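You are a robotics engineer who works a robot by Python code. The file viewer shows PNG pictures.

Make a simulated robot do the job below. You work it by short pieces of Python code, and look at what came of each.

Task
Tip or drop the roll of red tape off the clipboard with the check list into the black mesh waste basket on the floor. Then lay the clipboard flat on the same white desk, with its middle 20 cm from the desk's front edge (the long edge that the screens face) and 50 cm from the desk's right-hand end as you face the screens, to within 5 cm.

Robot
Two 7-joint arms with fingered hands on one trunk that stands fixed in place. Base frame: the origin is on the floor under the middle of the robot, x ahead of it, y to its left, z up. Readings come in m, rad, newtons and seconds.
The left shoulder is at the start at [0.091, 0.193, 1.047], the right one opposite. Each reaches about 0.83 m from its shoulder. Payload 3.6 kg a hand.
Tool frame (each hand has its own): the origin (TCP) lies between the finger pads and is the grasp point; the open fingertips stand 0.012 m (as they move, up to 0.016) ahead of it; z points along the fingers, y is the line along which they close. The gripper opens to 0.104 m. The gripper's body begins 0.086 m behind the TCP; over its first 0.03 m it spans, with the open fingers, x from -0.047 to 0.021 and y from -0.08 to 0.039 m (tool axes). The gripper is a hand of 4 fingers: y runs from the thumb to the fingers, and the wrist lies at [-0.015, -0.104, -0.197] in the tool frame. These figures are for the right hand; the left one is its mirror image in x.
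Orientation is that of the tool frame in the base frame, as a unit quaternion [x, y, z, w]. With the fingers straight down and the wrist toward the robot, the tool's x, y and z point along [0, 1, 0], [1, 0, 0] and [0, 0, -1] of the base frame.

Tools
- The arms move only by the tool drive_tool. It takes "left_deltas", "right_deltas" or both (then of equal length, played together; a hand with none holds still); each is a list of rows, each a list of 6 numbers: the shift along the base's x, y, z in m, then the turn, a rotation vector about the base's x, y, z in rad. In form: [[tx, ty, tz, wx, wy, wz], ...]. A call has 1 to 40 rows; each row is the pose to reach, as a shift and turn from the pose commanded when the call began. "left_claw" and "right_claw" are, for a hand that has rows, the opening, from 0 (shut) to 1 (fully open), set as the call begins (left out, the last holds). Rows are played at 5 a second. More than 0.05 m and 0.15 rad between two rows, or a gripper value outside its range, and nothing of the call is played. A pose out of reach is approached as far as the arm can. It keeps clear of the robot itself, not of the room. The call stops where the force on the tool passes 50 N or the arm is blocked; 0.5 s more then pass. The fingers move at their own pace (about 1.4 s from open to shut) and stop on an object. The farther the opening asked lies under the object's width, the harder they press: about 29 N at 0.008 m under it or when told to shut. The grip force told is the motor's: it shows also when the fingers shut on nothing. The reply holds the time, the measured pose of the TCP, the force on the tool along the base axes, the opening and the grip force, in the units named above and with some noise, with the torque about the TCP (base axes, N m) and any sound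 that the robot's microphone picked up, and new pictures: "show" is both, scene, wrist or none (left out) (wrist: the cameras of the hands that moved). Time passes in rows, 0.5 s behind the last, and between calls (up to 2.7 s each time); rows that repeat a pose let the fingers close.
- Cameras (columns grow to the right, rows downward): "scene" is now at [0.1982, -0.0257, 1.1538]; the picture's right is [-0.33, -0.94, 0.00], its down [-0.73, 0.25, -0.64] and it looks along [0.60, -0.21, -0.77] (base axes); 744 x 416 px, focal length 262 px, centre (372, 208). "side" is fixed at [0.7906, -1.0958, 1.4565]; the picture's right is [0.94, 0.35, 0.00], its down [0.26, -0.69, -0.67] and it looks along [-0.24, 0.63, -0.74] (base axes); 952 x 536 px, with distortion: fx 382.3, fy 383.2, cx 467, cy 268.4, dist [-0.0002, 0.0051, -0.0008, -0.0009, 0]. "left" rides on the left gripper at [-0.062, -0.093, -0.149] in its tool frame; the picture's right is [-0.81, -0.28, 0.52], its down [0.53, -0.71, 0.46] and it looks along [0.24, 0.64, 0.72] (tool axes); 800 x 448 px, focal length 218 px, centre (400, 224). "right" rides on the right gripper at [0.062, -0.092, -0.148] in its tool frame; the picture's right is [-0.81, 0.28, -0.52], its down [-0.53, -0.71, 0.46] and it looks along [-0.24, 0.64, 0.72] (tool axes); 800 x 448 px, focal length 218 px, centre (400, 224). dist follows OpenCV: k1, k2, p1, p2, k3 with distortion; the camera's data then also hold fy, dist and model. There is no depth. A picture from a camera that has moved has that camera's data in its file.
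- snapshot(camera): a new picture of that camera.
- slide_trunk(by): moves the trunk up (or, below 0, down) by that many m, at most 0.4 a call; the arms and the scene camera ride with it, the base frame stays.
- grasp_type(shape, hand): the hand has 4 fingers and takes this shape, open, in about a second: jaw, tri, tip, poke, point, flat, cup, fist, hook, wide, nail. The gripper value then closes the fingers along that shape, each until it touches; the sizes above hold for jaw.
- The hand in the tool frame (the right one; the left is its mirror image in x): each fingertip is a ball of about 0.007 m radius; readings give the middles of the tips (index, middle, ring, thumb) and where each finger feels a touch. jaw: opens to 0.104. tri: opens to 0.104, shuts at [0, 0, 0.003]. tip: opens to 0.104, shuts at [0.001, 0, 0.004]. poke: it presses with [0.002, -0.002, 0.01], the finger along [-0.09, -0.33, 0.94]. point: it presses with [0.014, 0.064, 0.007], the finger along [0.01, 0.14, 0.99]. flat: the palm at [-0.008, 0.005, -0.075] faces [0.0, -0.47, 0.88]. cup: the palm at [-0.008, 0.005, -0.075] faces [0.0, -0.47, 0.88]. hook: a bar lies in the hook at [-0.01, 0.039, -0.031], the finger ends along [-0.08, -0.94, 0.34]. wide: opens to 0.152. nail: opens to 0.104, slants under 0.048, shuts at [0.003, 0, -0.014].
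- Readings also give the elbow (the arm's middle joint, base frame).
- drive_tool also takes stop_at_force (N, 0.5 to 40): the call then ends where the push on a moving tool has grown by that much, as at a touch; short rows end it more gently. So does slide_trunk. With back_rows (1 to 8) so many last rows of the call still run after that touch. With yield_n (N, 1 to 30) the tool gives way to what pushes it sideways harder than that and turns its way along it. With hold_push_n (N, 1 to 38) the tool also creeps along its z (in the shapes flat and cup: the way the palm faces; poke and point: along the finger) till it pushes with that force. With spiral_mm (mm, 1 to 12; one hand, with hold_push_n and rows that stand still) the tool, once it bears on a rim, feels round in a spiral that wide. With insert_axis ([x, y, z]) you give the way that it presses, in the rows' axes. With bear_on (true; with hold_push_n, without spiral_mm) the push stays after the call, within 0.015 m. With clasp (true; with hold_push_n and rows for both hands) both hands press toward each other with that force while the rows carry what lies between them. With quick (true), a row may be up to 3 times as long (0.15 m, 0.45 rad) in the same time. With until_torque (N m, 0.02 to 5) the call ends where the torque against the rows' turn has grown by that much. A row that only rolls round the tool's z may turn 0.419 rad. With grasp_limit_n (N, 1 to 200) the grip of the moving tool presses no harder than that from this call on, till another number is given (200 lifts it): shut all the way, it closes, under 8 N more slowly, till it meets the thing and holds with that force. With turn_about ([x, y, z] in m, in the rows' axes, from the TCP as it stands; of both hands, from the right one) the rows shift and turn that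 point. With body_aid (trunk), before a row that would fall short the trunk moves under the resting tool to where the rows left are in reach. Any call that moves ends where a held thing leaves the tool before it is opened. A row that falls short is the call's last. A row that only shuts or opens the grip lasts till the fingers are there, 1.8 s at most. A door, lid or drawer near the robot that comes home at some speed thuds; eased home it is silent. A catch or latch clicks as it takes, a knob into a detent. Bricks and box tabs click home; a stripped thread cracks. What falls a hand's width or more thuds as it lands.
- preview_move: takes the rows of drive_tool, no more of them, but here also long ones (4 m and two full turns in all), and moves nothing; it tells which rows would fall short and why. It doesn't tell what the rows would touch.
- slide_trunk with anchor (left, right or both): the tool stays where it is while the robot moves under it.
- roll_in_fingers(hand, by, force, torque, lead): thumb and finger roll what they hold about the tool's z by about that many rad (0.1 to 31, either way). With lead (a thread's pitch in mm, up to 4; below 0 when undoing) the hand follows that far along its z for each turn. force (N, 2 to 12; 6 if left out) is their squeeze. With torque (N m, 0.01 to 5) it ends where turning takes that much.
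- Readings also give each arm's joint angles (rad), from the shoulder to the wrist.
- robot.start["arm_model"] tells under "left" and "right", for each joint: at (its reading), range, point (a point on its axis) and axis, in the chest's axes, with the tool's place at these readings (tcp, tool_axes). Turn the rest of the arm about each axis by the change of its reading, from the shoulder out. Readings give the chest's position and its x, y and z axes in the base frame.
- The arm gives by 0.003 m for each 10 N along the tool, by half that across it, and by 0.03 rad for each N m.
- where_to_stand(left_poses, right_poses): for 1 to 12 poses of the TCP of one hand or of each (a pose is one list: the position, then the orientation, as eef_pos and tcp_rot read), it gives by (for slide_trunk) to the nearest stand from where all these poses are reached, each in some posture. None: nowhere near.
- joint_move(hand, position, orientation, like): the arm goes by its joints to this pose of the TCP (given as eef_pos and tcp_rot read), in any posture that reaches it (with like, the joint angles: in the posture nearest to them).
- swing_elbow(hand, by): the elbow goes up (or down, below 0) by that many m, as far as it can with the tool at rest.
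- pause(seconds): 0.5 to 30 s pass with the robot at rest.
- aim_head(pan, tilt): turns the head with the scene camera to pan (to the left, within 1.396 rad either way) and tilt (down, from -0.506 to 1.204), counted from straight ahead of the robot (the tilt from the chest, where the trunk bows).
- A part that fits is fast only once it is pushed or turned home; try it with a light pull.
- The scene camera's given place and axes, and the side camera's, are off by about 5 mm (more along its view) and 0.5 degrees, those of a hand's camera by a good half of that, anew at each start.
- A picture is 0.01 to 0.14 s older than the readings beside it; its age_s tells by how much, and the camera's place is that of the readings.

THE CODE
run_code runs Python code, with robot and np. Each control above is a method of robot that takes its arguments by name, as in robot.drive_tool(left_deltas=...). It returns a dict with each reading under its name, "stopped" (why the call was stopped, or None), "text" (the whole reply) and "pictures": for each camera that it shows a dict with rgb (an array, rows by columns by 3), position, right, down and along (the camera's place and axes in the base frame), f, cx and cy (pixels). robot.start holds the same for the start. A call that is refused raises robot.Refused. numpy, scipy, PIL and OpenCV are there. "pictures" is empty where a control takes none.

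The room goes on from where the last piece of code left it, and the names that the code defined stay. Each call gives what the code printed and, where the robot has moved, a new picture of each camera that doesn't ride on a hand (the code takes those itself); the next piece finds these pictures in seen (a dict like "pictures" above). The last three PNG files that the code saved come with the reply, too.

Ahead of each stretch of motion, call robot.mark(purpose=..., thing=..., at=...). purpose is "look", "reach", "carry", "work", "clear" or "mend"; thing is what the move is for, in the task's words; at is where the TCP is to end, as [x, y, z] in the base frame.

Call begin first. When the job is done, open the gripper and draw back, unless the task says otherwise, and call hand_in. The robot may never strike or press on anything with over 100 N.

Request:
begin()

```text
The code runs in /workdir/runs/start0.
time: 0.0
left_eef_pos: [0.533, 0.0806, 1.0271]
left_tcp_rot: [0.707, 0.708, 0.001, 0.0]
left_contact_force: [-1.4, 0.3, -0.5]
left_wrist_torque: [0.01, -0.01, 0.0]
left_finger_gap: 0.1036
left_finger_force: 0.0
left_shape: jaw
left_fingertips: [[-0.0064, 0.0577, 0.0028], [0.0107, 0.0596, 0.0047], [0.0288, 0.0605, 0.0008], [0.0006, -0.0584, 0.0011]]
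left_joint angles: [2.129, 0.489, -0.883, 1.911, 1.042, -2.011, 1.084]
left_elbow: [0.3775, 0.3182, 1.0477]
right_eef_pos: [0.4364, -0.3768, 1.0013]
right_tcp_rot: [0.707, 0.707, 0.0, 0.0]
right_contact_force: [-0.1, 0.0, -0.8]
right_wrist_torque: [-0.02, 0.0, -0.01]
right_finger_gap: 0.1034
right_finger_force: 0.1
right_shape: jaw
right_fingertips: [[0.0065, 0.0579, 0.003], [-0.0108, 0.0593, 0.0036], [-0.0279, 0.0587, -0.0005], [-0.0005, -0.059, 0.002]]
right_joint angles: [1.072, 2.077, -0.241, 2.108, 1.829, -0.951, 0.442]
right_elbow: [0.0553, -0.4672, 1.1908]
trunk travel left (down, up): [-0.275, 0.261]
chest position: [0.0748, -0.0001, 1.0595]
chest axes: [[0.8142, 0.0, -0.5806], [0.0, 1.0, 0.0], [0.5806, 0.0, 0.8142]]
head pan, tilt: [-0.333, 0.88]
at 0 s; pictures: scene, side
```

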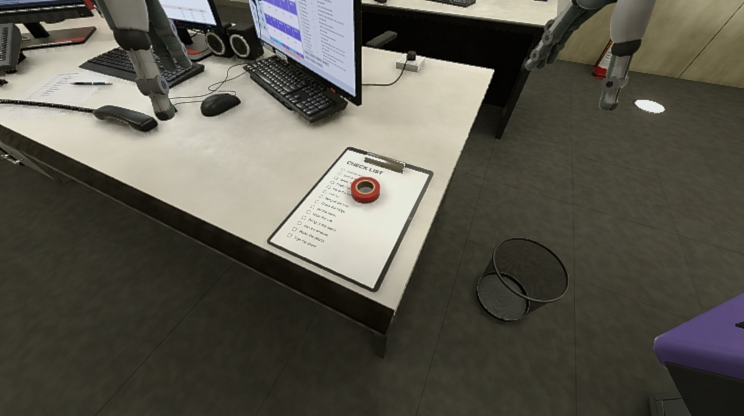

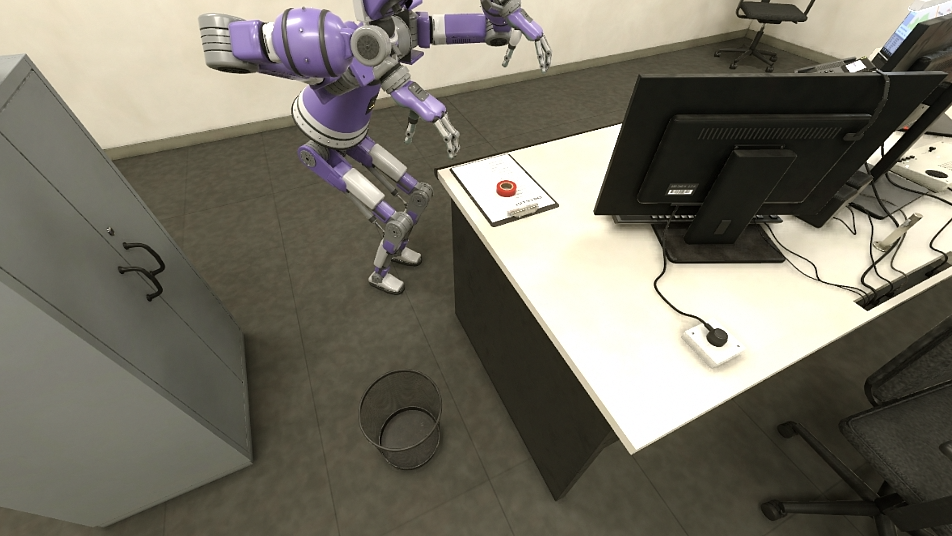

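```python
import cv2, json
from PIL import Image
print(robot.start.keys())
for k,p in robot.start['pictures'].items():
    print(k,{a:b for a,b in p.items() if a!='rgb'})
    Image.fromarray(p['rgb']).save(f'{k}0.png')
print(json.dumps(robot.start['arm_model'],default=lambda o:np.asarray(o).tolist()))
def crop(p,x0,y0,x1,y1,s,name):
    im=Image.fromarray(p['rgb'][y0:y1,x0:x1]).resize(((x1-x0)*s,(y1-y0)*s),Image.BICUBIC); im.save(name)
S0=robot.start['pictures']['scene']; D0=robot.start['pictures']['side']
crop(S0,240,120,480,340,5,'a.png')
crop(D0,410,120,610,260,6,'b.png')
```

```text
dict_keys(['stopped', 'text', 'time', 'left_eef_pos', 'left_tcp_rot', 'left_contact_force', 'left_wrist_torque', 'left_finger_gap', 'left_finger_force', 'left_shape', 'left_fingertips', 'left_joint angles', 'left_elbow', 'right_eef_pos', 'right_tcp_rot', 'right_contact_force', 'right_wrist_torque', 'right_finger_gap', 'right_finger_force', 'right_shape', 'right_fingertips', 'right_joint angles', 'right_elbow', 'trunk travel left (down, up)', 'chest position', 'chest axes', 'head pan, tilt', 'pictures', 'arm_model'])
scene {'position': array([ 0.1982, -0.0257,  1.1538]), 'right': array([-0.327, -0.945,  0.   ]), 'down': array([-0.7286,  0.2521, -0.6368]), 'along': array([ 0.6018, -0.2083, -0.771 ]), 'f': 262.2, 'cx': 372.0, 'cy': 208.0, 'age_s': 0.107}
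right {'position': array([ 0.3433, -0.3155,  1.1488]), 'right': array([ 0.2756, -0.8104,  0.517 ]), 'down': array([-0.7123, -0.5334, -0.4563]), 'along': array([ 0.6455, -0.2424, -0.7243]), 'f': 217.9, 'cx': 400.0, 'cy': 224.0, 'age_s': 0.086}
left {'position': array([0.4428, 0.019 , 1.1748]), 'right': array([-0.275 , -0.8105, -0.5171]), 'down': array([-0.7135,  0.5327, -0.4553]), 'along': array([ 0.6445,  0.2437, -0.7247]), 'f': 217.9, 'cx': 400.0, 'cy': 224.0, 'age_s': 0.098}
side {'position': array([ 0.7906, -1.0958,  1.4565]), 'right': array([0.9361, 0.3518, 0.    ]), 'down': array([ 0.2605, -0.693 , -0.6722]), 'along': array([-0.2365,  0.6292, -0.7404]), 'f': 382.3, 'cx': 467.0, 'cy': 268.4, 'fy': 383.2, 'dist': array([-0.0002,  0.0051, -0.0008, -0.0009,  0.    ]), 'model': 'radial', 'age_s': 0.09}
{"left": {"at": [2.13017, 0.48834, -0.88349, 1.91079, 1.04144, -2.0101, 1.08455], "range": [[-1.15192, 2.96706], [-0.40143, 2.56563], [-2.56563, 2.56563], [0.03491, 2.51327], [-2.86234, 2.86234], [-2.00713, 2.00713], [-3.00197, 3.00197]], "point": [[0.02, 0.1246, 0.0], [0.02, 0.1926, 0.0], [0.0901, 0.2365, 0.0439], [0.2527, 0.3191, 0.1675], [0.2474, 0.2516, 0.2365], [0.1931, 0.095, 0.3407], [0.2456, 0.095, 0.3241]], "axis": [[0.0, -1.0, 0.0], [-0.5306, 0.0, 0.8476], [-0.7485, -0.4692, -0.4686], [0.6624, -0.5603, -0.4972], [0.2773, 0.8, -0.5321], [-0.2661, -0.4683, -0.8426], [-0.9535, -0.0006, 0.3015]], "slides": [false, false, false, false, false, false, false], "tcp": [0.3926, 0.08, 0.2407], "tool_axes": [[-0.0008, 1.0, -0.0008], [0.8146, 0.0012, 0.5801], [0.5801, -0.0002, -0.8146]]}, "right": {"at": [1.07111, 2.07729, -0.24138, 2.10836, 1.82945, -0.95103, 0.44157], "range": [[-1.15192, 2.96706], [-0.40143, 2.56563], [-2.56563, 2.56563], [0.03491, 2.51327], [-2.86234, 2.86234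], [-2.00713, 2.00713], [-3.00197, 3.00197]], "point": [[0.02, -0.1246, 0.0], [0.02, -0.1926, 0.0], [-0.0198, -0.2745, 0.0218], [-0.0939, -0.4688, 0.0944], [-0.0234, -0.4604, 0.1601], [0.1284, -0.3922, 0.2633], [0.1808, -0.3922, 0.2467]], "axis": [[0.0, -1.0, 0.0], [-0.4791, 0.0, -0.8777], [-0.4258, -0.8745, 0.2324], [-0.6308, 0.471, 0.6167], [0.7753, 0.3482, 0.527], [0.129, -0.904, 0.4076], [0.9536, 0.0004, -0.3009]], "slides": [false, false, false, false, false, false, false], "tcp": [0.3279, -0.3771, 0.1633], "tool_axes": [[-0.0004, 1.0, -0.0001], [0.8143, 0.0004, 0.5805], [0.5805, 0.0002, -0.8143]]}}
at 0 s; pictures: side0.png, a.png, b.png
```

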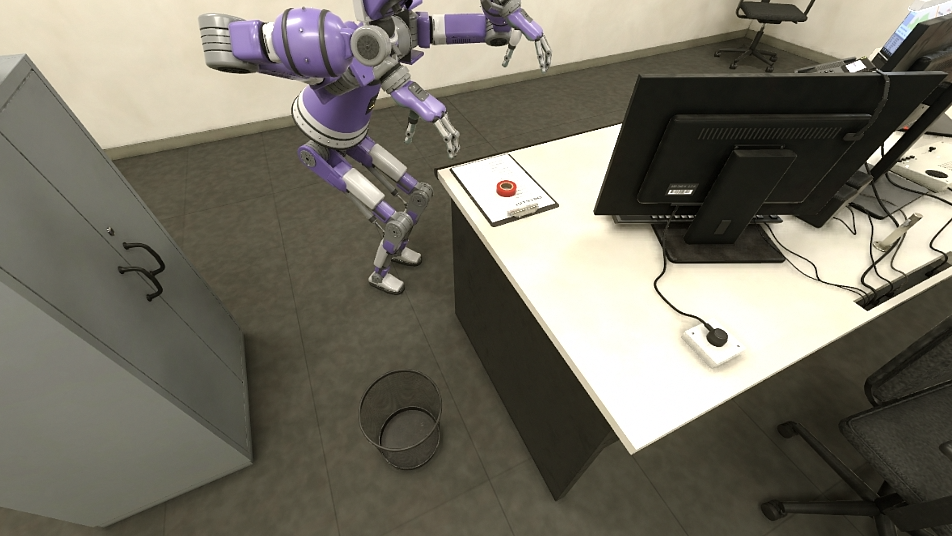

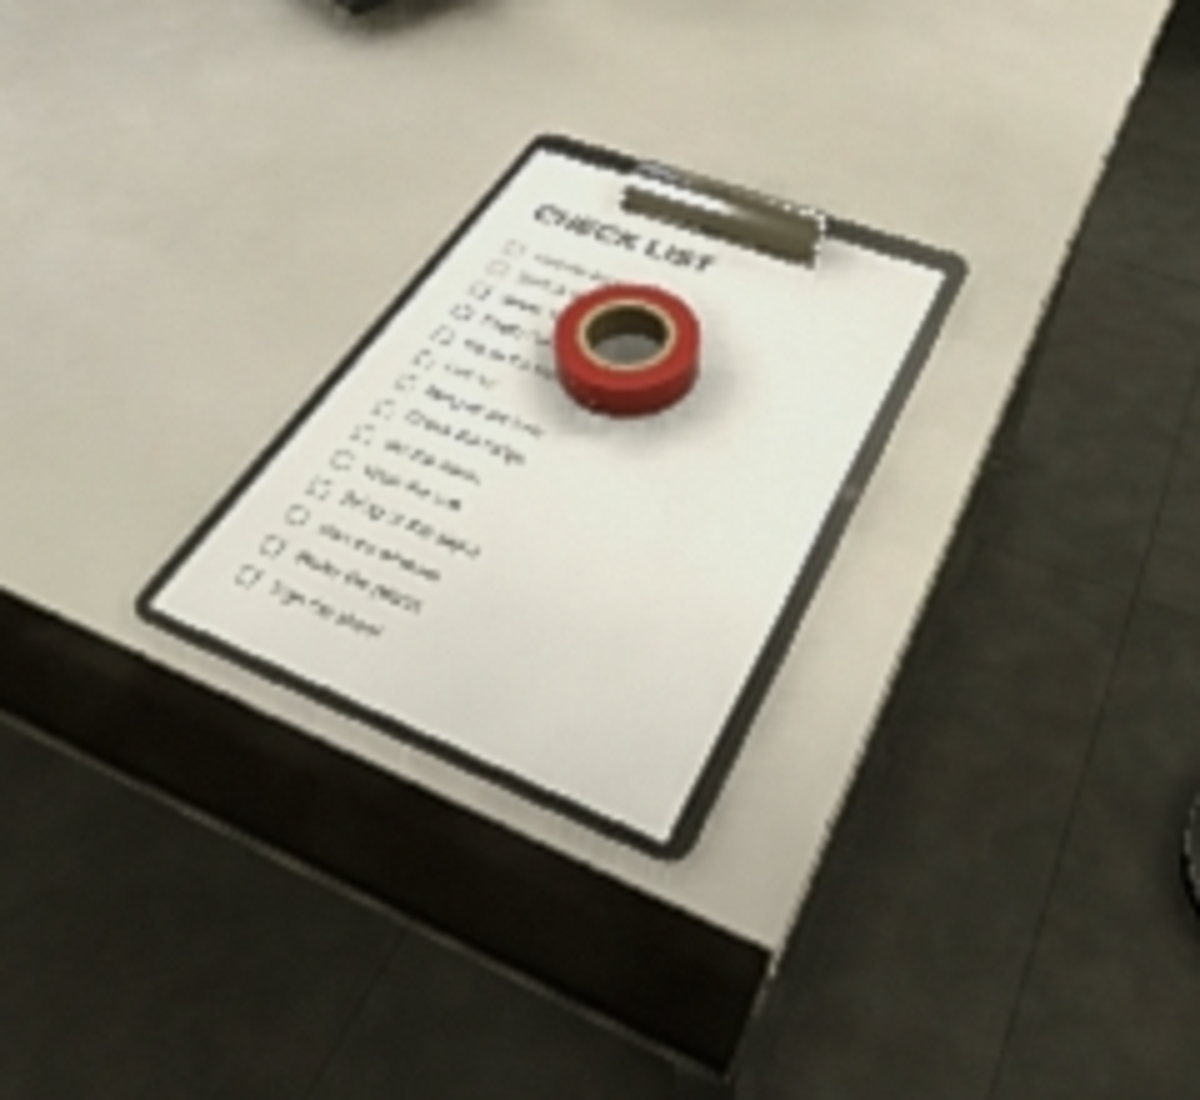

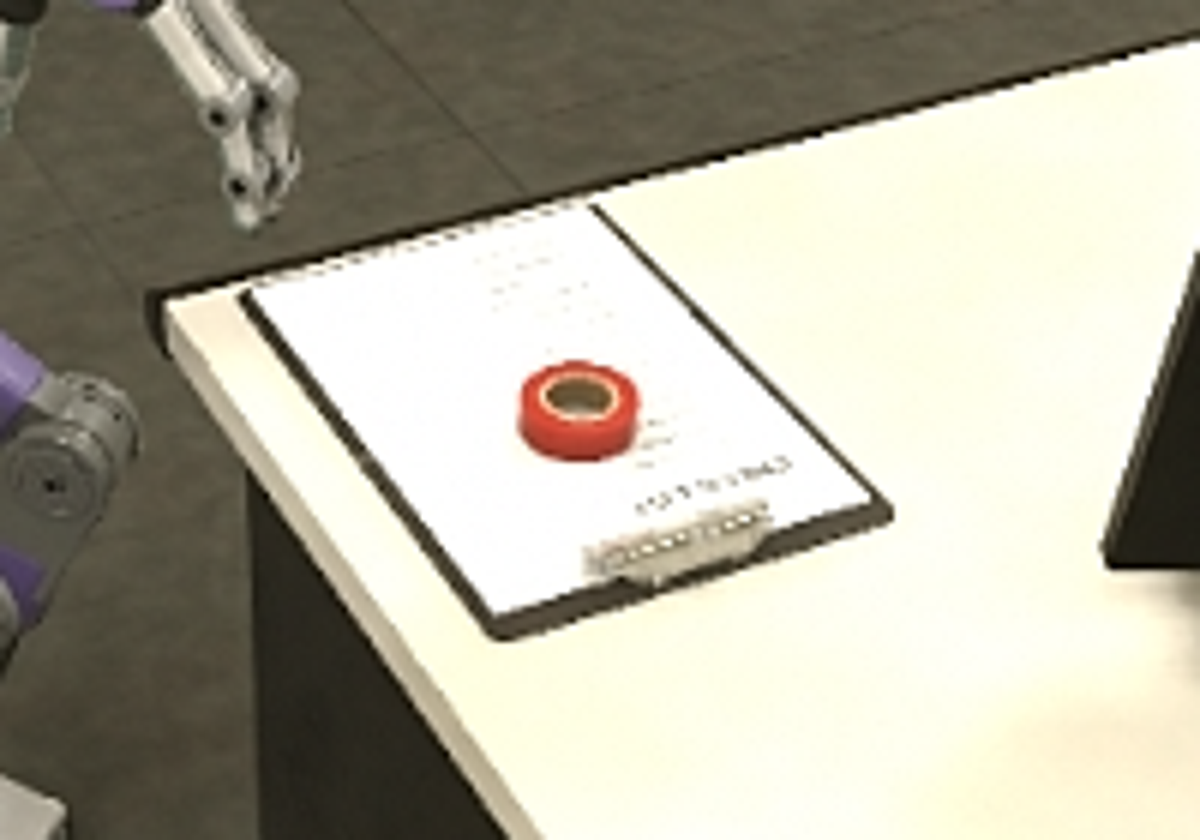

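```python
def ray(p,u,v):
    u=float(u);v=float(v)
    if 'dist' in p:
        K=np.array([[p['f'],0,p['cx']],[0,p['fy'],p['cy']],[0,0,1]])
        x,y=cv2.undistortPoints(np.array([[[u,v]]],float),K,np.array(p['dist'],float))[0,0]
    else:
        x=(u-p['cx'])/p['f']; y=(v-p['cy'])/p['f']
    d=np.array(p['along'])+x*np.array(p['right'])+y*np.array(p['down'])
    return np.array(p['position']),d/np.linalg.norm(d)
def onz(p,u,v,z):
    o,d=ray(p,u,v); return o+d*(z-o[2])/d[2]
def tri(obs):
    A=np.zeros((3,3));b=np.zeros(3)
    for p,u,v in obs:
        o,d=ray(p,u,v);M=np.eye(3)-np.outer(d,d);A+=M;b+=M@o
    X=np.linalg.solve(A,b)
    return X,[round(float(np.linalg.norm(np.cross(X-ray(p,u,v)[0],ray(p,u,v)[1]))),4) for p,u,v in obs]
def proj(p,X):
    d=np.array(X)-p['position'];x=d@p['right']/(d@p['along']);y=d@p['down']/(d@p['along'])
    if 'dist' in p:
        k1,k2,p1,p2,k3=p['dist'];r2=x*x+y*y;c=1+k1*r2+k2*r2*r2+k3*r2**3
        x,y=x*c+2*p1*x*y+p2*(r2+2*x*x),y*c+p1*(r2+2*y*y)+2*p2*x*y
    return np.array([p['cx']+p['f']*x,p['cy']+p.get('fy',p['f'])*y])
np.set_printoptions(precision=4,suppress=True)
sa=lambda x,y:(S0,240+x/5-0.5,120+y/5-0.5)
sb=lambda x,y:(D0,410+x/6-0.5,120+y/6-0.5)
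for n,a,b in [('far left',(540,130),(900,515)),('far right',(972,262),(497,645)),('near right',(688,865),(238,292)),('near left',(130,607),(595,198)),('tape',(626,333),(578,397)),('desk corner',(770,952),(165,300))]:
    print(n,tri([sa(*a),sb(*b)]))
print('desk far corner',tri([(S0,494,69),(D0,635,449)]))
R0=robot.start['pictures']['right'];L0=robot.start['pictures']['left']
crop(R0,0,0,800,448,2,'a.png');crop(L0,0,0,800,448,2,'b.png');crop(S0,0,0,744,416,2,'c.png')
```

```text
far left (array([ 0.7325, -0.1475,  0.7393]), [0.0037, 0.0037])
far right (array([ 0.5748, -0.3103,  0.7381]), [0.0033, 0.0033])
near right (array([ 0.3499, -0.0879,  0.7403]), [0.0012, 0.0012])
near left (array([0.5077, 0.0734, 0.7419]), [0.0017, 0.0017])
tape (array([ 0.5617, -0.1386,  0.7604]), [0.004, 0.004])
desk corner (array([ 0.3148, -0.104 ,  0.7374]), [0.0031, 0.0031])
desk far corner (array([ 0.9986, -0.7803,  0.7347]), [0.0051, 0.0051])
at 0 s; pictures: a.png, b.png, c.png
```

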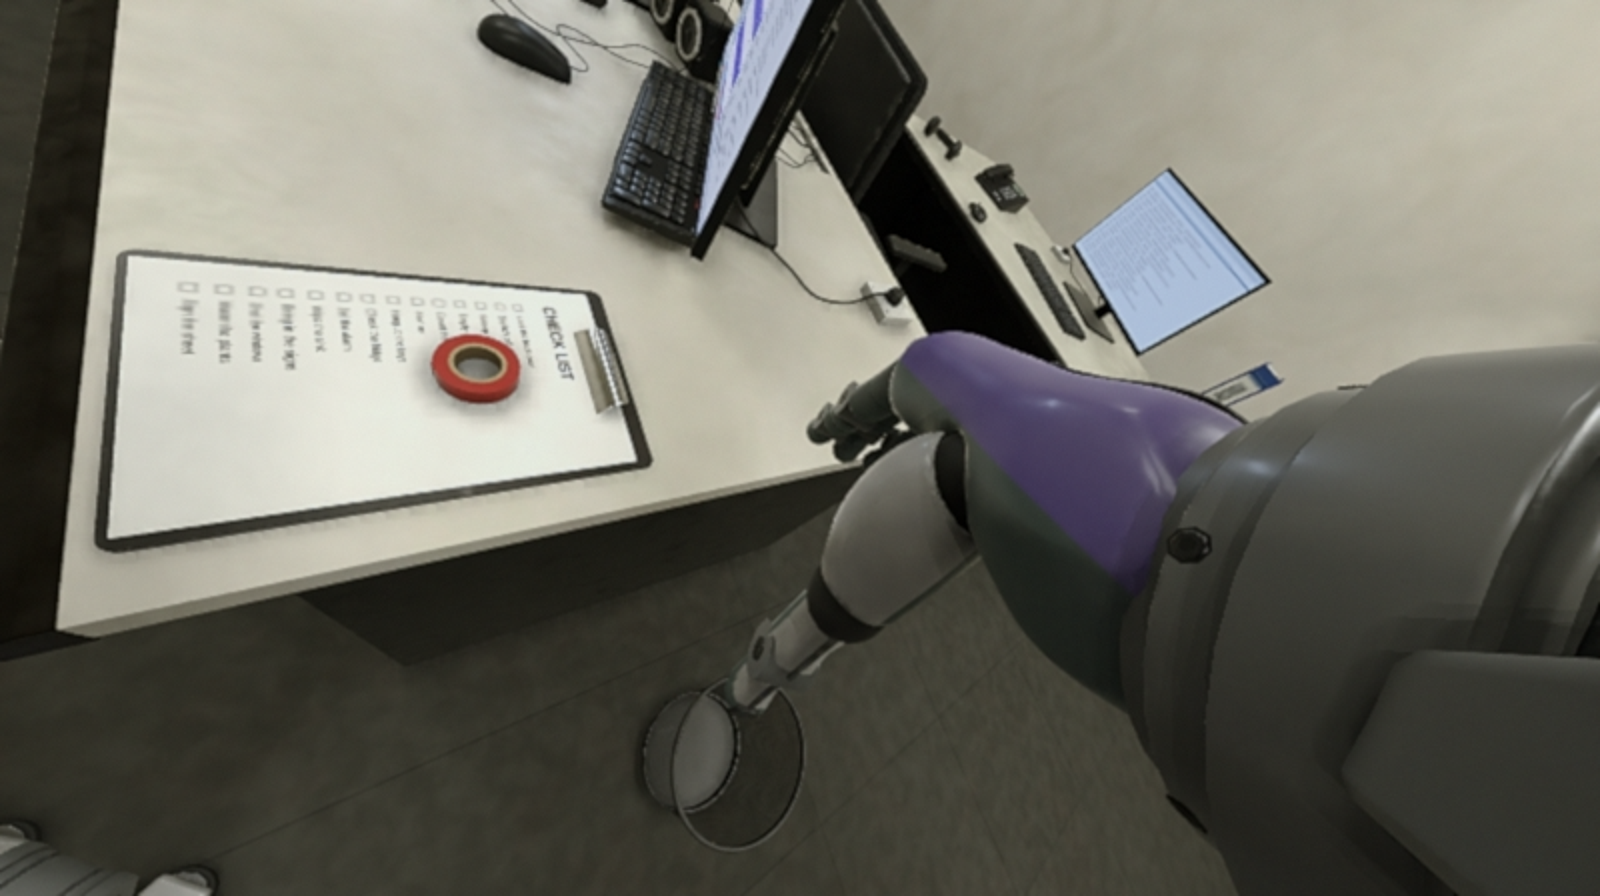

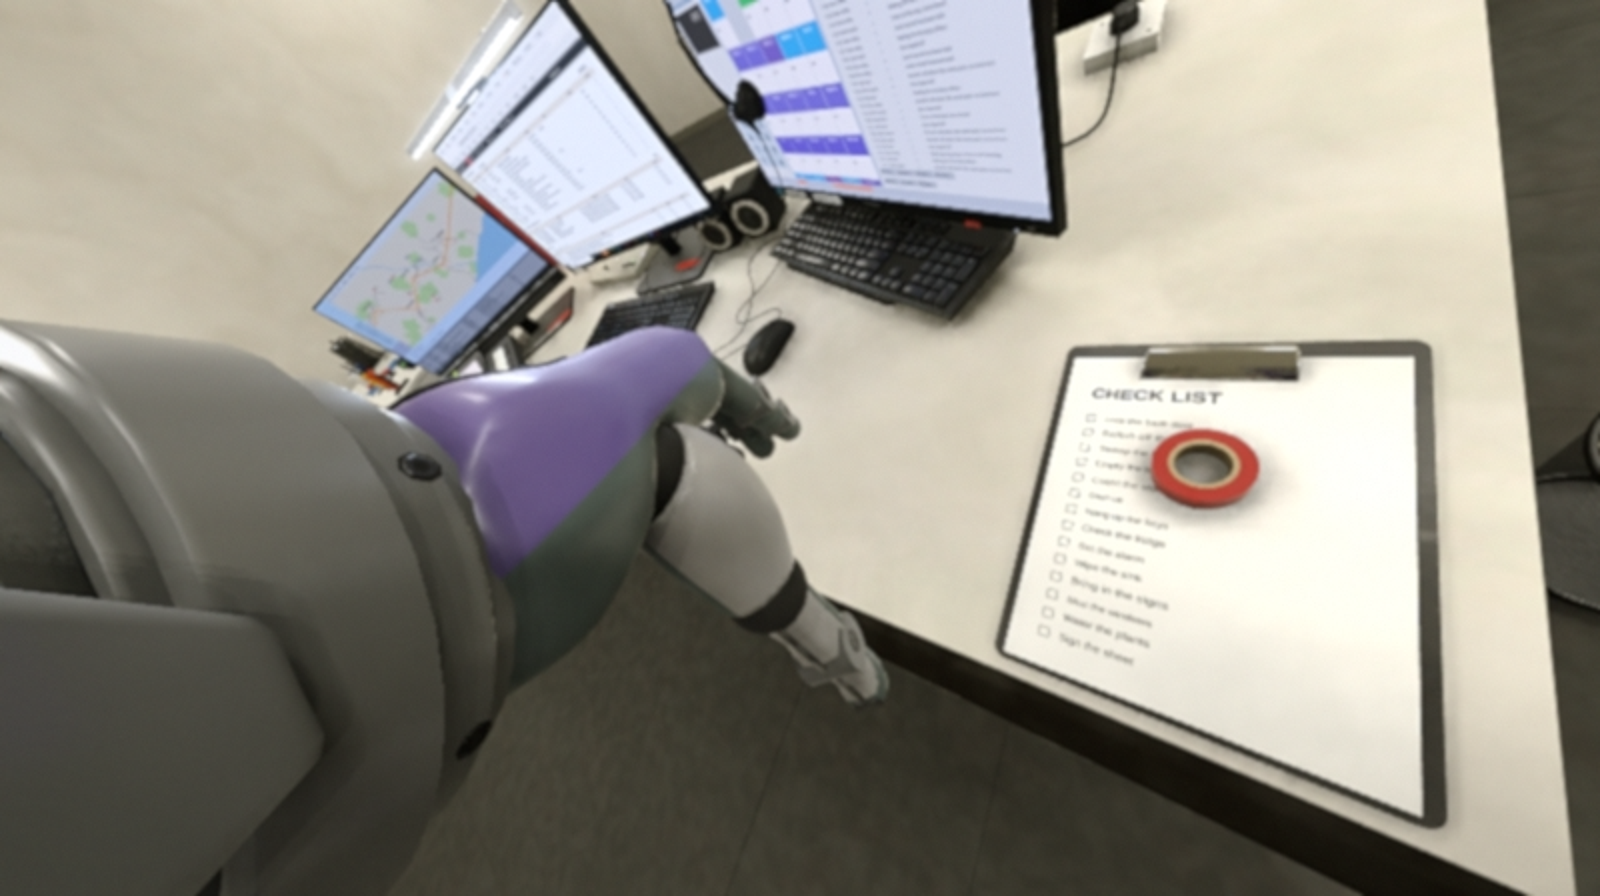

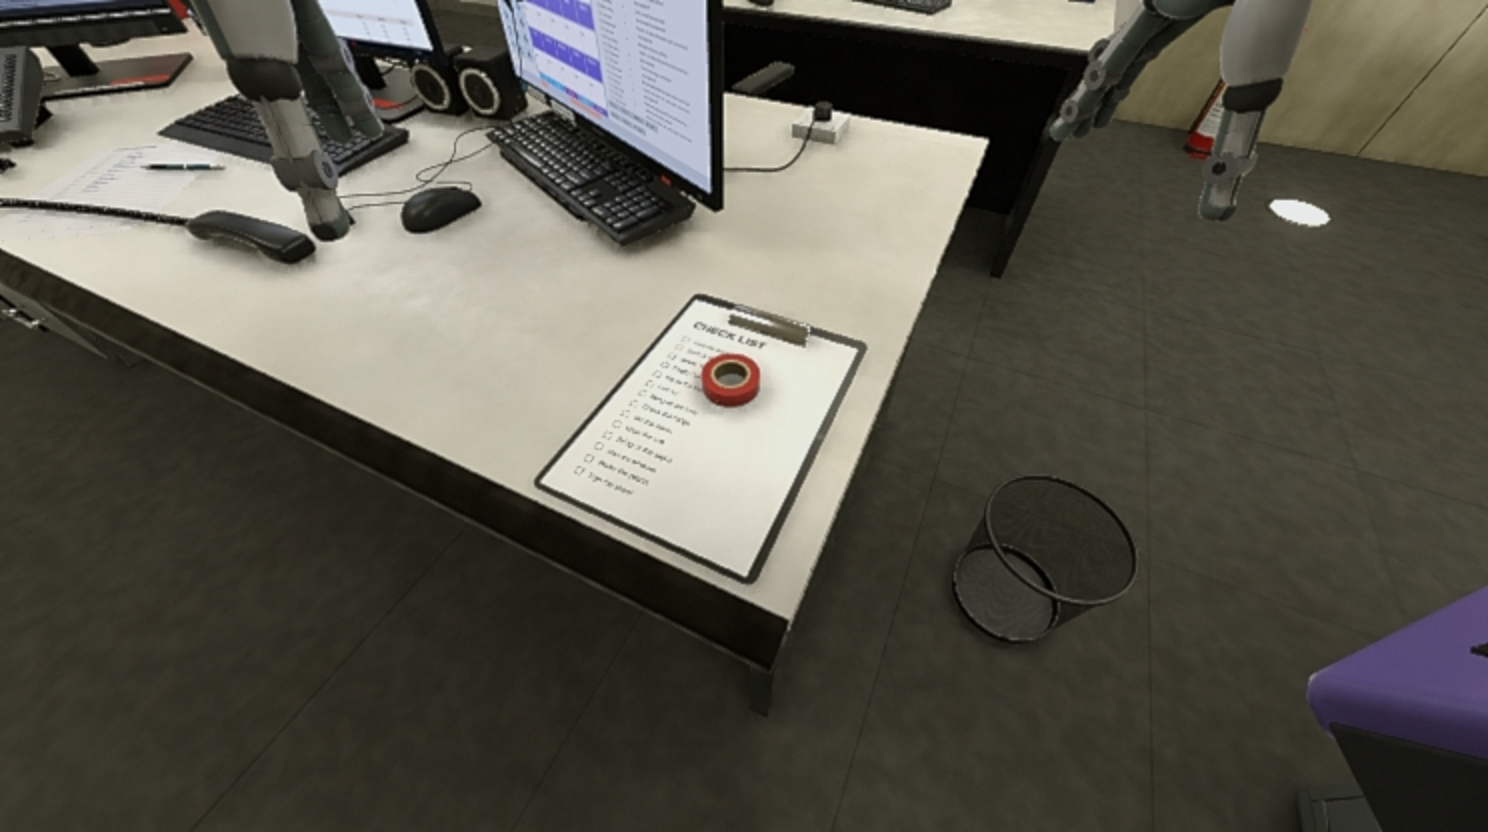

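```python
def cropim(p,x0,y0,x1,y1,s,g=1.0):
    a=(255*(p['rgb'][y0:y1,x0:x1]/255.)**g).astype(np.uint8)
    return Image.fromarray(a).resize(((x1-x0)*s,(y1-y0)*s),Image.BICUBIC)
W=Image.new('RGB',(1500,800))
W.paste(cropim(S0,360,280,410,360,10,0.55),(0,0));W.paste(cropim(D0,425,145,475,225,10,0.55),(500,0));W.paste(cropim(R0,0,270,50,350,10,0.55),(1000,0));W.save('a.png')
W=Image.new('RGB',(1800,720))
W.paste(cropim(S0,470,220,570,340,6,0.6),(0,0));W.paste(cropim(D0,350,360,450,480,6,0.6),(600,0));W.paste(cropim(R0,310,320,410,440,6,0.6),(1200,0));W.save('b.png')
C0=np.array([0.3148,-0.104,0]);ein=np.array([0.9986,-0.7803,0])-C0;ein/=np.linalg.norm(ein);eal=np.array([-ein[1],ein[0],0])
def topview(p,z,a0=-0.1,a1=1.0,i0=-0.1,i1=0.7,res=0.001):
    A,I=np.meshgrid(np.arange(a1,a0,-res),np.arange(i1,i0,-res))
    X=C0+A[...,None]*eal+I[...,None]*ein;X[...,2]=z
    uv=proj(p,X).astype(np.float32)
    im=cv2.remap(p['rgb'],uv[0],uv[1],cv2.INTER_CUBIC)
    f=lambda a,i:(int(round((a1-a)/res)),int(round((i1-i)/res)))
    return im,f
im,f=topview(S0,0.737)
cv2.rectangle(im,f(0.5-0.114,0.19-0.16),f(0.5+0.114,0.19+0.16),(0,200,0),1)
cv2.line(im,f(0,0),f(1,0),(255,0,0),1);cv2.line(im,f(0,0),f(0,1),(255,0,0),1)
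Image.fromarray(im).save('c.png');print(ein,eal)
```

```text
[ 0.711  -0.7032  0.    ] [0.7032 0.711  0.    ]
at 0 s; pictures: a.png, b.png, c.png
```

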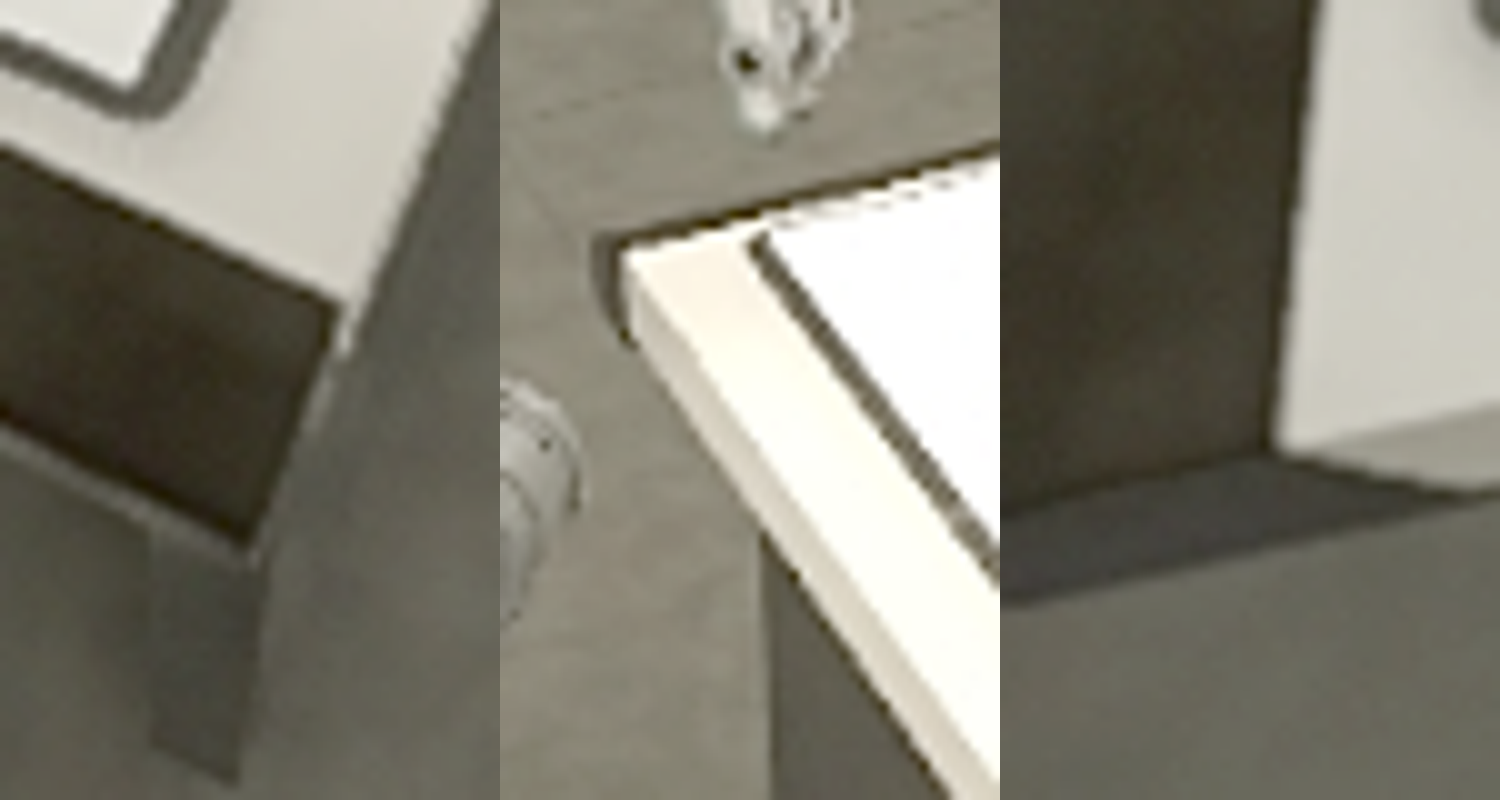

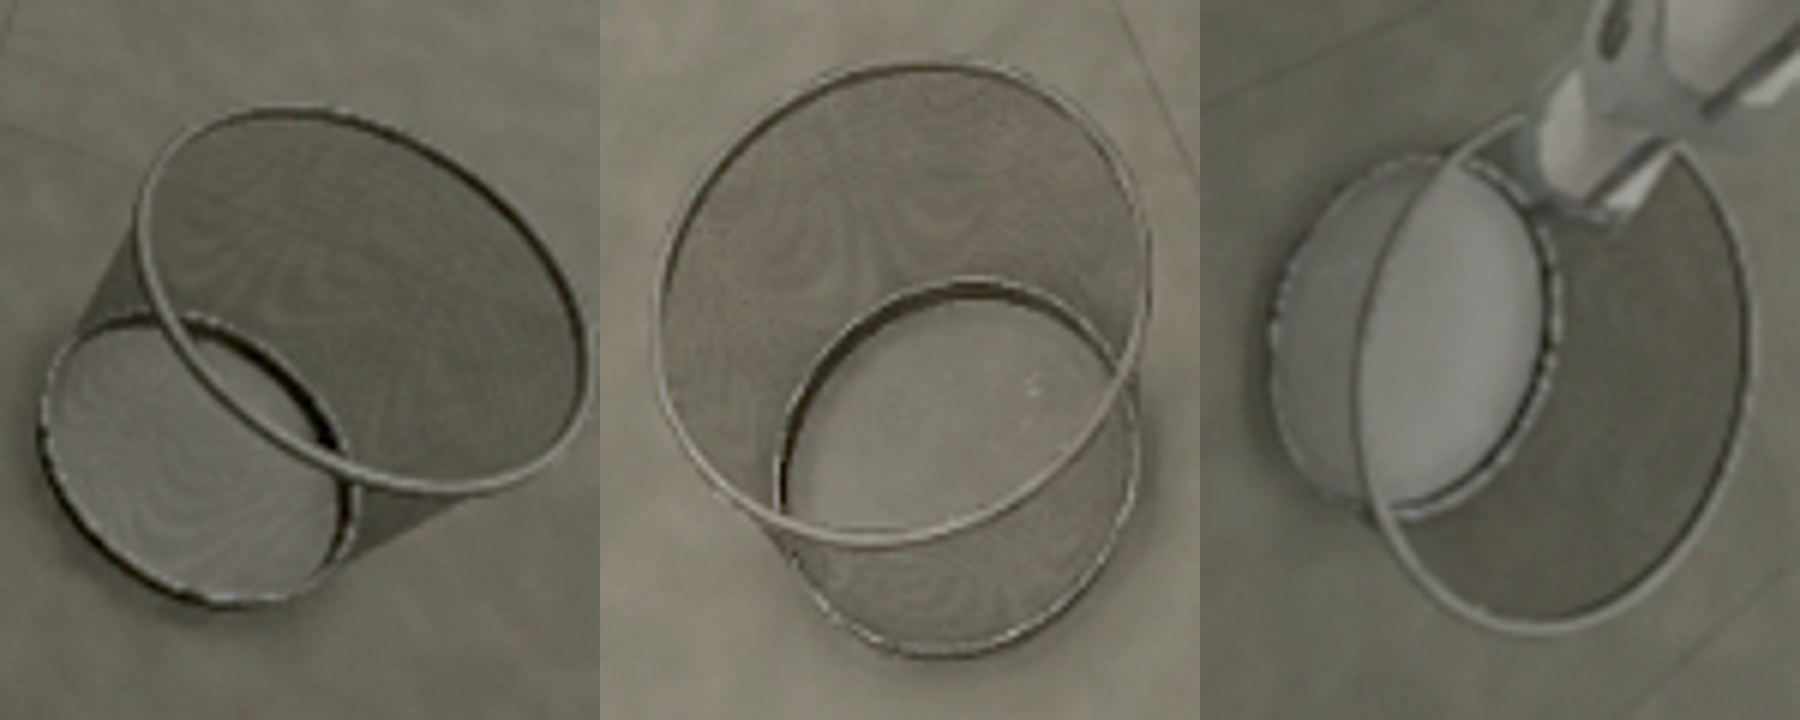

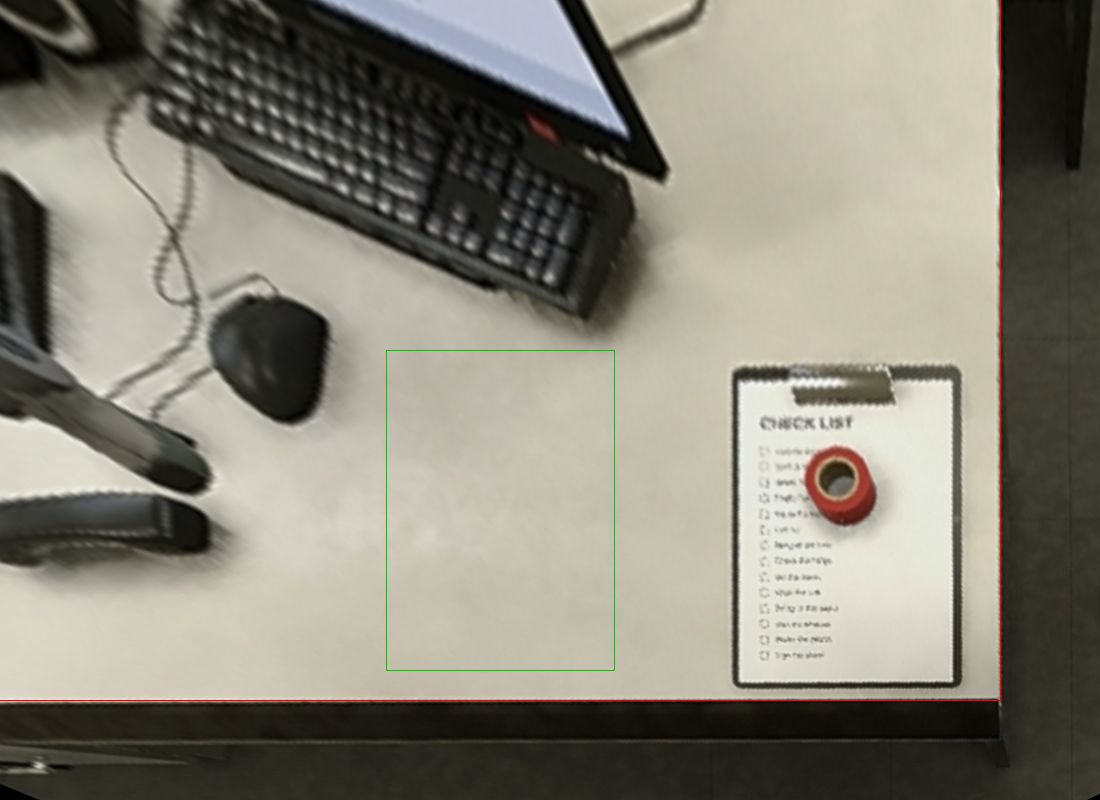

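```python
from scipy.optimize import least_squares
from scipy.spatial.transform import Rotation as Rot
# basket rim
pts=[(S0,470+x/6-.5,220+y/6-.5) for x,y in [(140,220),(200,128),(300,110),(420,150),(530,240),(583,370),(545,458),(450,488),(340,463),(220,392),(160,310)]]
pts+=[(D0,350+(x-600)/6-.5,360+y/6-.5) for x,y in [(657,330),(700,190),(800,97),(925,63),(1060,105),(1146,260),(1110,390),(1000,503),(870,542),(740,505)]]
pts+=[(R0,310+(x-1200)/6-.5,320+y/6-.5) for x,y in [(1355,400),(1385,260),(1450,170),(1750,340),(1700,520),(1540,630),(1420,572)]]
def res(q): return [np.linalg.norm(onz(p,u,v,q[2])[:2]-q[:2])-q[3] for p,u,v in pts]
s=least_squares(res,[0.35,-0.6,0.28,0.12]);print('rim',s.x,np.abs(s.fun).max());BK=s.x
sr=lambda x,y:(R0,x/2-.5,y/2-.5); sl=lambda x,y:(L0,x/2-.5,y/2-.5)
def de(X): return np.array([(X-C0)@eal,(X-C0)@ein,X[2]])
for n,o in [('tape',[sa(626,333),sb(578,397),sr(475,361),sl(1204,464)]),
 ('far left',[sa(540,130),sb(900,515),sr(598,291),sl(1069,344)]),('far right',[sa(972,262),sb(497,645),sr(654,466),sl(1432,340)]),
 ('near right',[sa(688,865),sb(238,292),sr(95,552),sl(1447,832)]),('near left',[sa(130,607),sr(118,250),sl(994,652)]),
 ('white corner',[(S0,360+34.2-.5,280+30.7-.5),(D0,425+12.3-.5,145+25.2-.5),(R0,27.5-.5,270+44.8-.5)]),
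 ('strip top outer',[(S0,360+25.5-.5,280+55-.5),(D0,425+9.2-.5,145+23.5-.5)]),
 ('strip low inner',[(D0,425+13.5-.5,145+35-.5),(R0,48-.5,270+49.5-.5)]),
 ('screen corner',[(S0,361,105),(D0,594,214),sr(698,258),sl(1063,238)]),
 ('kbd corner',[(S0,311,123),sr(602,205),sl(953,320)])]:
    X,e=tri(o);print(n,X,de(X),e)
for p,u,v in [(D0,252,462),(D0,105,526),(D0,245,335)]: print('cabinet foot',onz(p,u,v,0))
W=Image.new('RGB',(1800,600))
for i,(p,X) in enumerate([(S0,0),(R0,0),(L0,0)]):
    u,v=proj(p,[0.5617,-0.1386,0.75]).astype(int);W.paste(cropim(p,u-30,v-30,u+30,v+30,10),(600*i,0));print(u-30,v-30)
W.save('a.png')
cropim(R0,0,100,100,350,5,0.5).save('b.png')
```

```text
rim [ 0.4274 -0.7139  0.2783  0.1256] 0.0056520741848840594
tape [ 0.5629 -0.1406  0.7637] [0.1485 0.2021 0.7637] [0.0045, 0.0055, 0.003, 0.0052]
far left [ 0.7345 -0.1513  0.7441] [0.2615 0.3317 0.7441] [0.0062, 0.006, 0.0019, 0.0076]
far right [ 0.5759 -0.3129  0.7416] [0.0351 0.3325 0.7416] [0.0052, 0.004, 0.0019, 0.0055]
near right [ 0.3511 -0.0893  0.7428] [0.036  0.0155 0.7428] [0.0025, 0.0023, 0.003, 0.0043]
near left [0.5099 0.0718 0.7434] [0.2622 0.0151 0.7434] [0.0028, 0.0023, 0.0049]
white corner [ 0.3147 -0.1042  0.7368] [-0.0002  0.0001  0.7368] [0.0028, 0.0036, 0.0008]
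strip top outer [ 0.29   -0.0801  0.7225] [-0.0004 -0.0344  0.7225] [0.002, 0.002]
strip low inner [ 0.3134 -0.1016  0.6961] [ 0.0007 -0.0027  0.6961] [0.0018, 0.0018]
screen corner [ 0.832  -0.2162  0.7894] [0.2839 0.4466 0.7894] [0.0028, 0.0043, 0.0046, 0.0017]
kbd corner [ 0.8496 -0.0808  0.7578] [0.3926 0.3639 0.7578] [0.0075, 0.0021, 0.0069]
cabinet foot [-0.0593 -0.9851  0.    ]
cabinet foot [-0.3609 -1.2952  0.    ]
cabinet foot [-0.456  -0.5779  0.    ]
336 160
207 155
568 209
at 0 s; pictures: a.png, b.png
```

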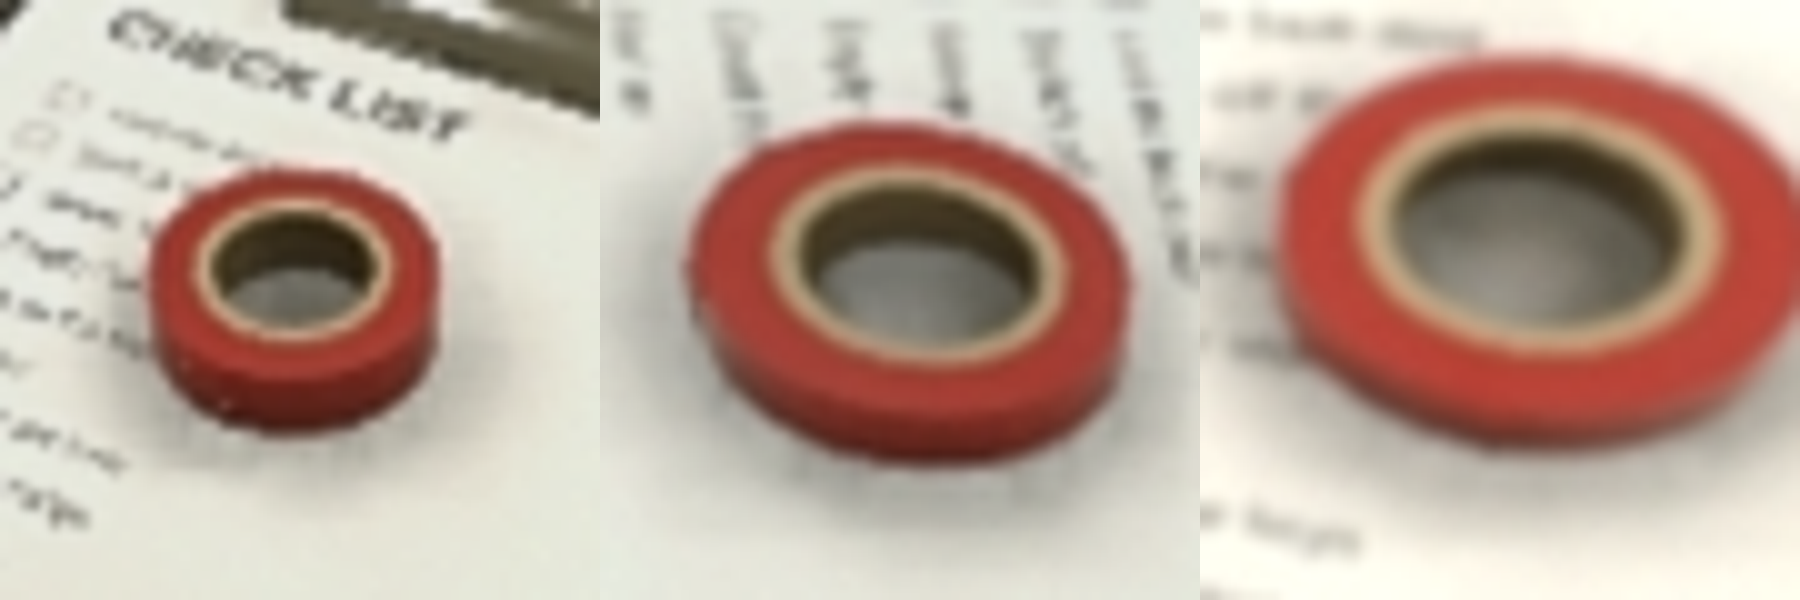

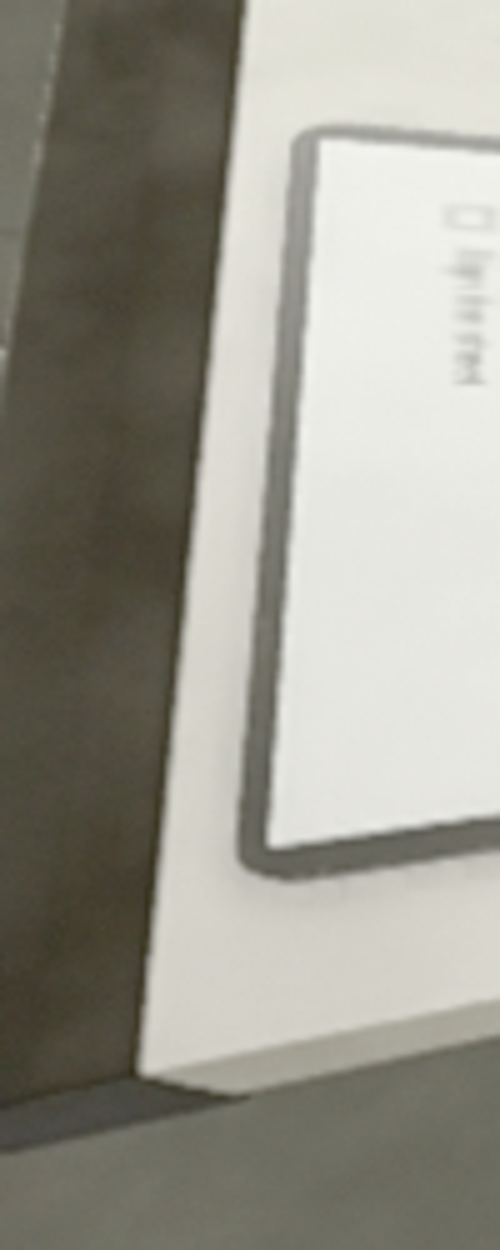

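```python
Rdown=Rot.from_matrix(np.array([[0,1,0],[1,0,0],[0,0,-1]]).T)
def ori(yaw,tilt=0,roll=0):
    # yaw: azimuth of tool y; tilt>0: fingers lean forward (away from wrist)
    return Rot.from_euler('z',yaw,degrees=True)*Rot.from_euler('y',-tilt,degrees=True)*Rot.from_euler('x',roll,degrees=True)*Rdown
def pose(p,R): return list(map(float,p))+list(map(float,R.as_quat()))
st=robot.start
def cur(h,r=None):
    r=r or st
    return np.array(r[h+'_eef_pos']),Rot.from_quat(r[h+'_tcp_rot'])
def rows_of(h,wps,base=None):
    p0,R0_=base or cur(h)
    return [list(map(float,np.r_[np.array(p)-p0,(R*R0_.inv()).as_rotvec()])) for p,R in wps]
TAPE=np.array([0.563,-0.1406,0.7637])
for z in [0.6,0.55,0.5,0.45,0.4,0.35]:
    for tilt in [0,15]:
        w=robot.where_to_stand(right_poses=[pose([0.42,-0.705,z],ori(-55,tilt))])
        print(z,tilt,w['text'][:200])
wp=[([0.563,-0.136,0.83],ori(0)),([0.563,-0.136,0.757],ori(0)),([0.55,-0.18,0.83],ori(-5)),([0.46,-0.5,0.8],ori(-40,10)),([0.42,-0.705,0.65],ori(-55,15)),([0.42,-0.705,0.55],ori(-55,15)),([0.42,-0.705,0.5],ori(-55,15))]
print(robot.preview_move(right_deltas=rows_of('right',wp))['text'])
def dk(a,i,z): return C0+a*eal+i*ein+np.array([0,0,z])
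for yaw in [0,-20,-45]:
  for i_ in [0.12,0.17]:
    wp=[(dk(0.149,i_,0.80),ori(yaw)),(dk(0.149,i_,0.752),ori(yaw)),(dk(0.33,i_,0.752),ori(yaw)),(dk(0.5,i_,0.752),ori(yaw))]
    print(yaw,i_,robot.preview_move(left_deltas=rows_of('left',wp))['text'])
```

```text
0.6 0 by: -0.2
0.6 15 by: -0.1
0.55 0 by: -0.2
0.55 15 by: -0.2
0.5 0 by: -0.2
0.5 15 by: -0.2
0.45 0 by: -0.2
0.45 15 by: -0.2
0.4 0 by: -0.2
0.4 15 by: -0.2
0.35 0 by: -0.2
0.35 15 by: -0.2
every row is in reach
right fingertips at the last pose, as now bent (base frame): [[0.458, -0.748, 0.512], [0.444, -0.759, 0.511], [0.43, -0.768, 0.515], [0.388, -0.659, 0.483]]
0 0.12 every row is in reach
left fingertips at the last pose, as now bent (base frame): [[0.811, 0.161, 0.748], [0.812, 0.178, 0.747], [0.813, 0.195, 0.751], [0.694, 0.167, 0.75]]
0 0.17 every row is in reach
left fingertips at the last pose, as now bent (base frame): [[0.846, 0.125, 0.748], [0.847, 0.142, 0.747], [0.848, 0.159, 0.751], [0.729, 0.131, 0.75]]
-20 0.12 every row is in reach
left fingertips at the last pose, as now bent (base frame): [[0.805, 0.141, 0.748], [0.812, 0.157, 0.747], [0.819, 0.172, 0.751], [0.697, 0.187, 0.75]]
-20 0.17 left hand would fall short: row 4 (row 4: the arm is stretched; short by 0.013 m and 0.0 rad; the last pose is in reach with the trunk moved by -0.05 m; with body_aid the robot looks for a place from which the rows are in reach)
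left fingertips at the last pose, as now bent (base frame): [[0.841, 0.106, 0.748], [0.848, 0.122, 0.747], [0.854, 0.137, 0.751], [0.733, 0.152, 0.75]]
-45 0.12 left hand would fall short: row 4 (row 4: the arm is stretched; short by 0.008 m and 0.0 rad; the last pose is in reach with the trunk moved by -0.05 m; with body_aid the robot looks for a place from which the rows are in reach)
left fingertips at the last pose, as now bent (base frame): [[0.79, 0.121, 0.748], [0.802, 0.133, 0.747], [0.815, 0.144, 0.751], [0.711, 0.208, 0.75]]
-45 0.17 left hand would fall short: row 4 (row 4: the arm is stretched; short by 0.054 m and 0.0 rad; the last pose is in reach with the trunk moved by -0.15 m; with body_aid the robot looks for a place from which the rows are in reach)
left fingertips at the last pose, as now bent (base frame): [[0.825, 0.086, 0.748], [0.838, 0.097, 0.747], [0.851, 0.109, 0.751], [0.747, 0.173, 0.75]]
at 0 s; pictures: scene, side
```

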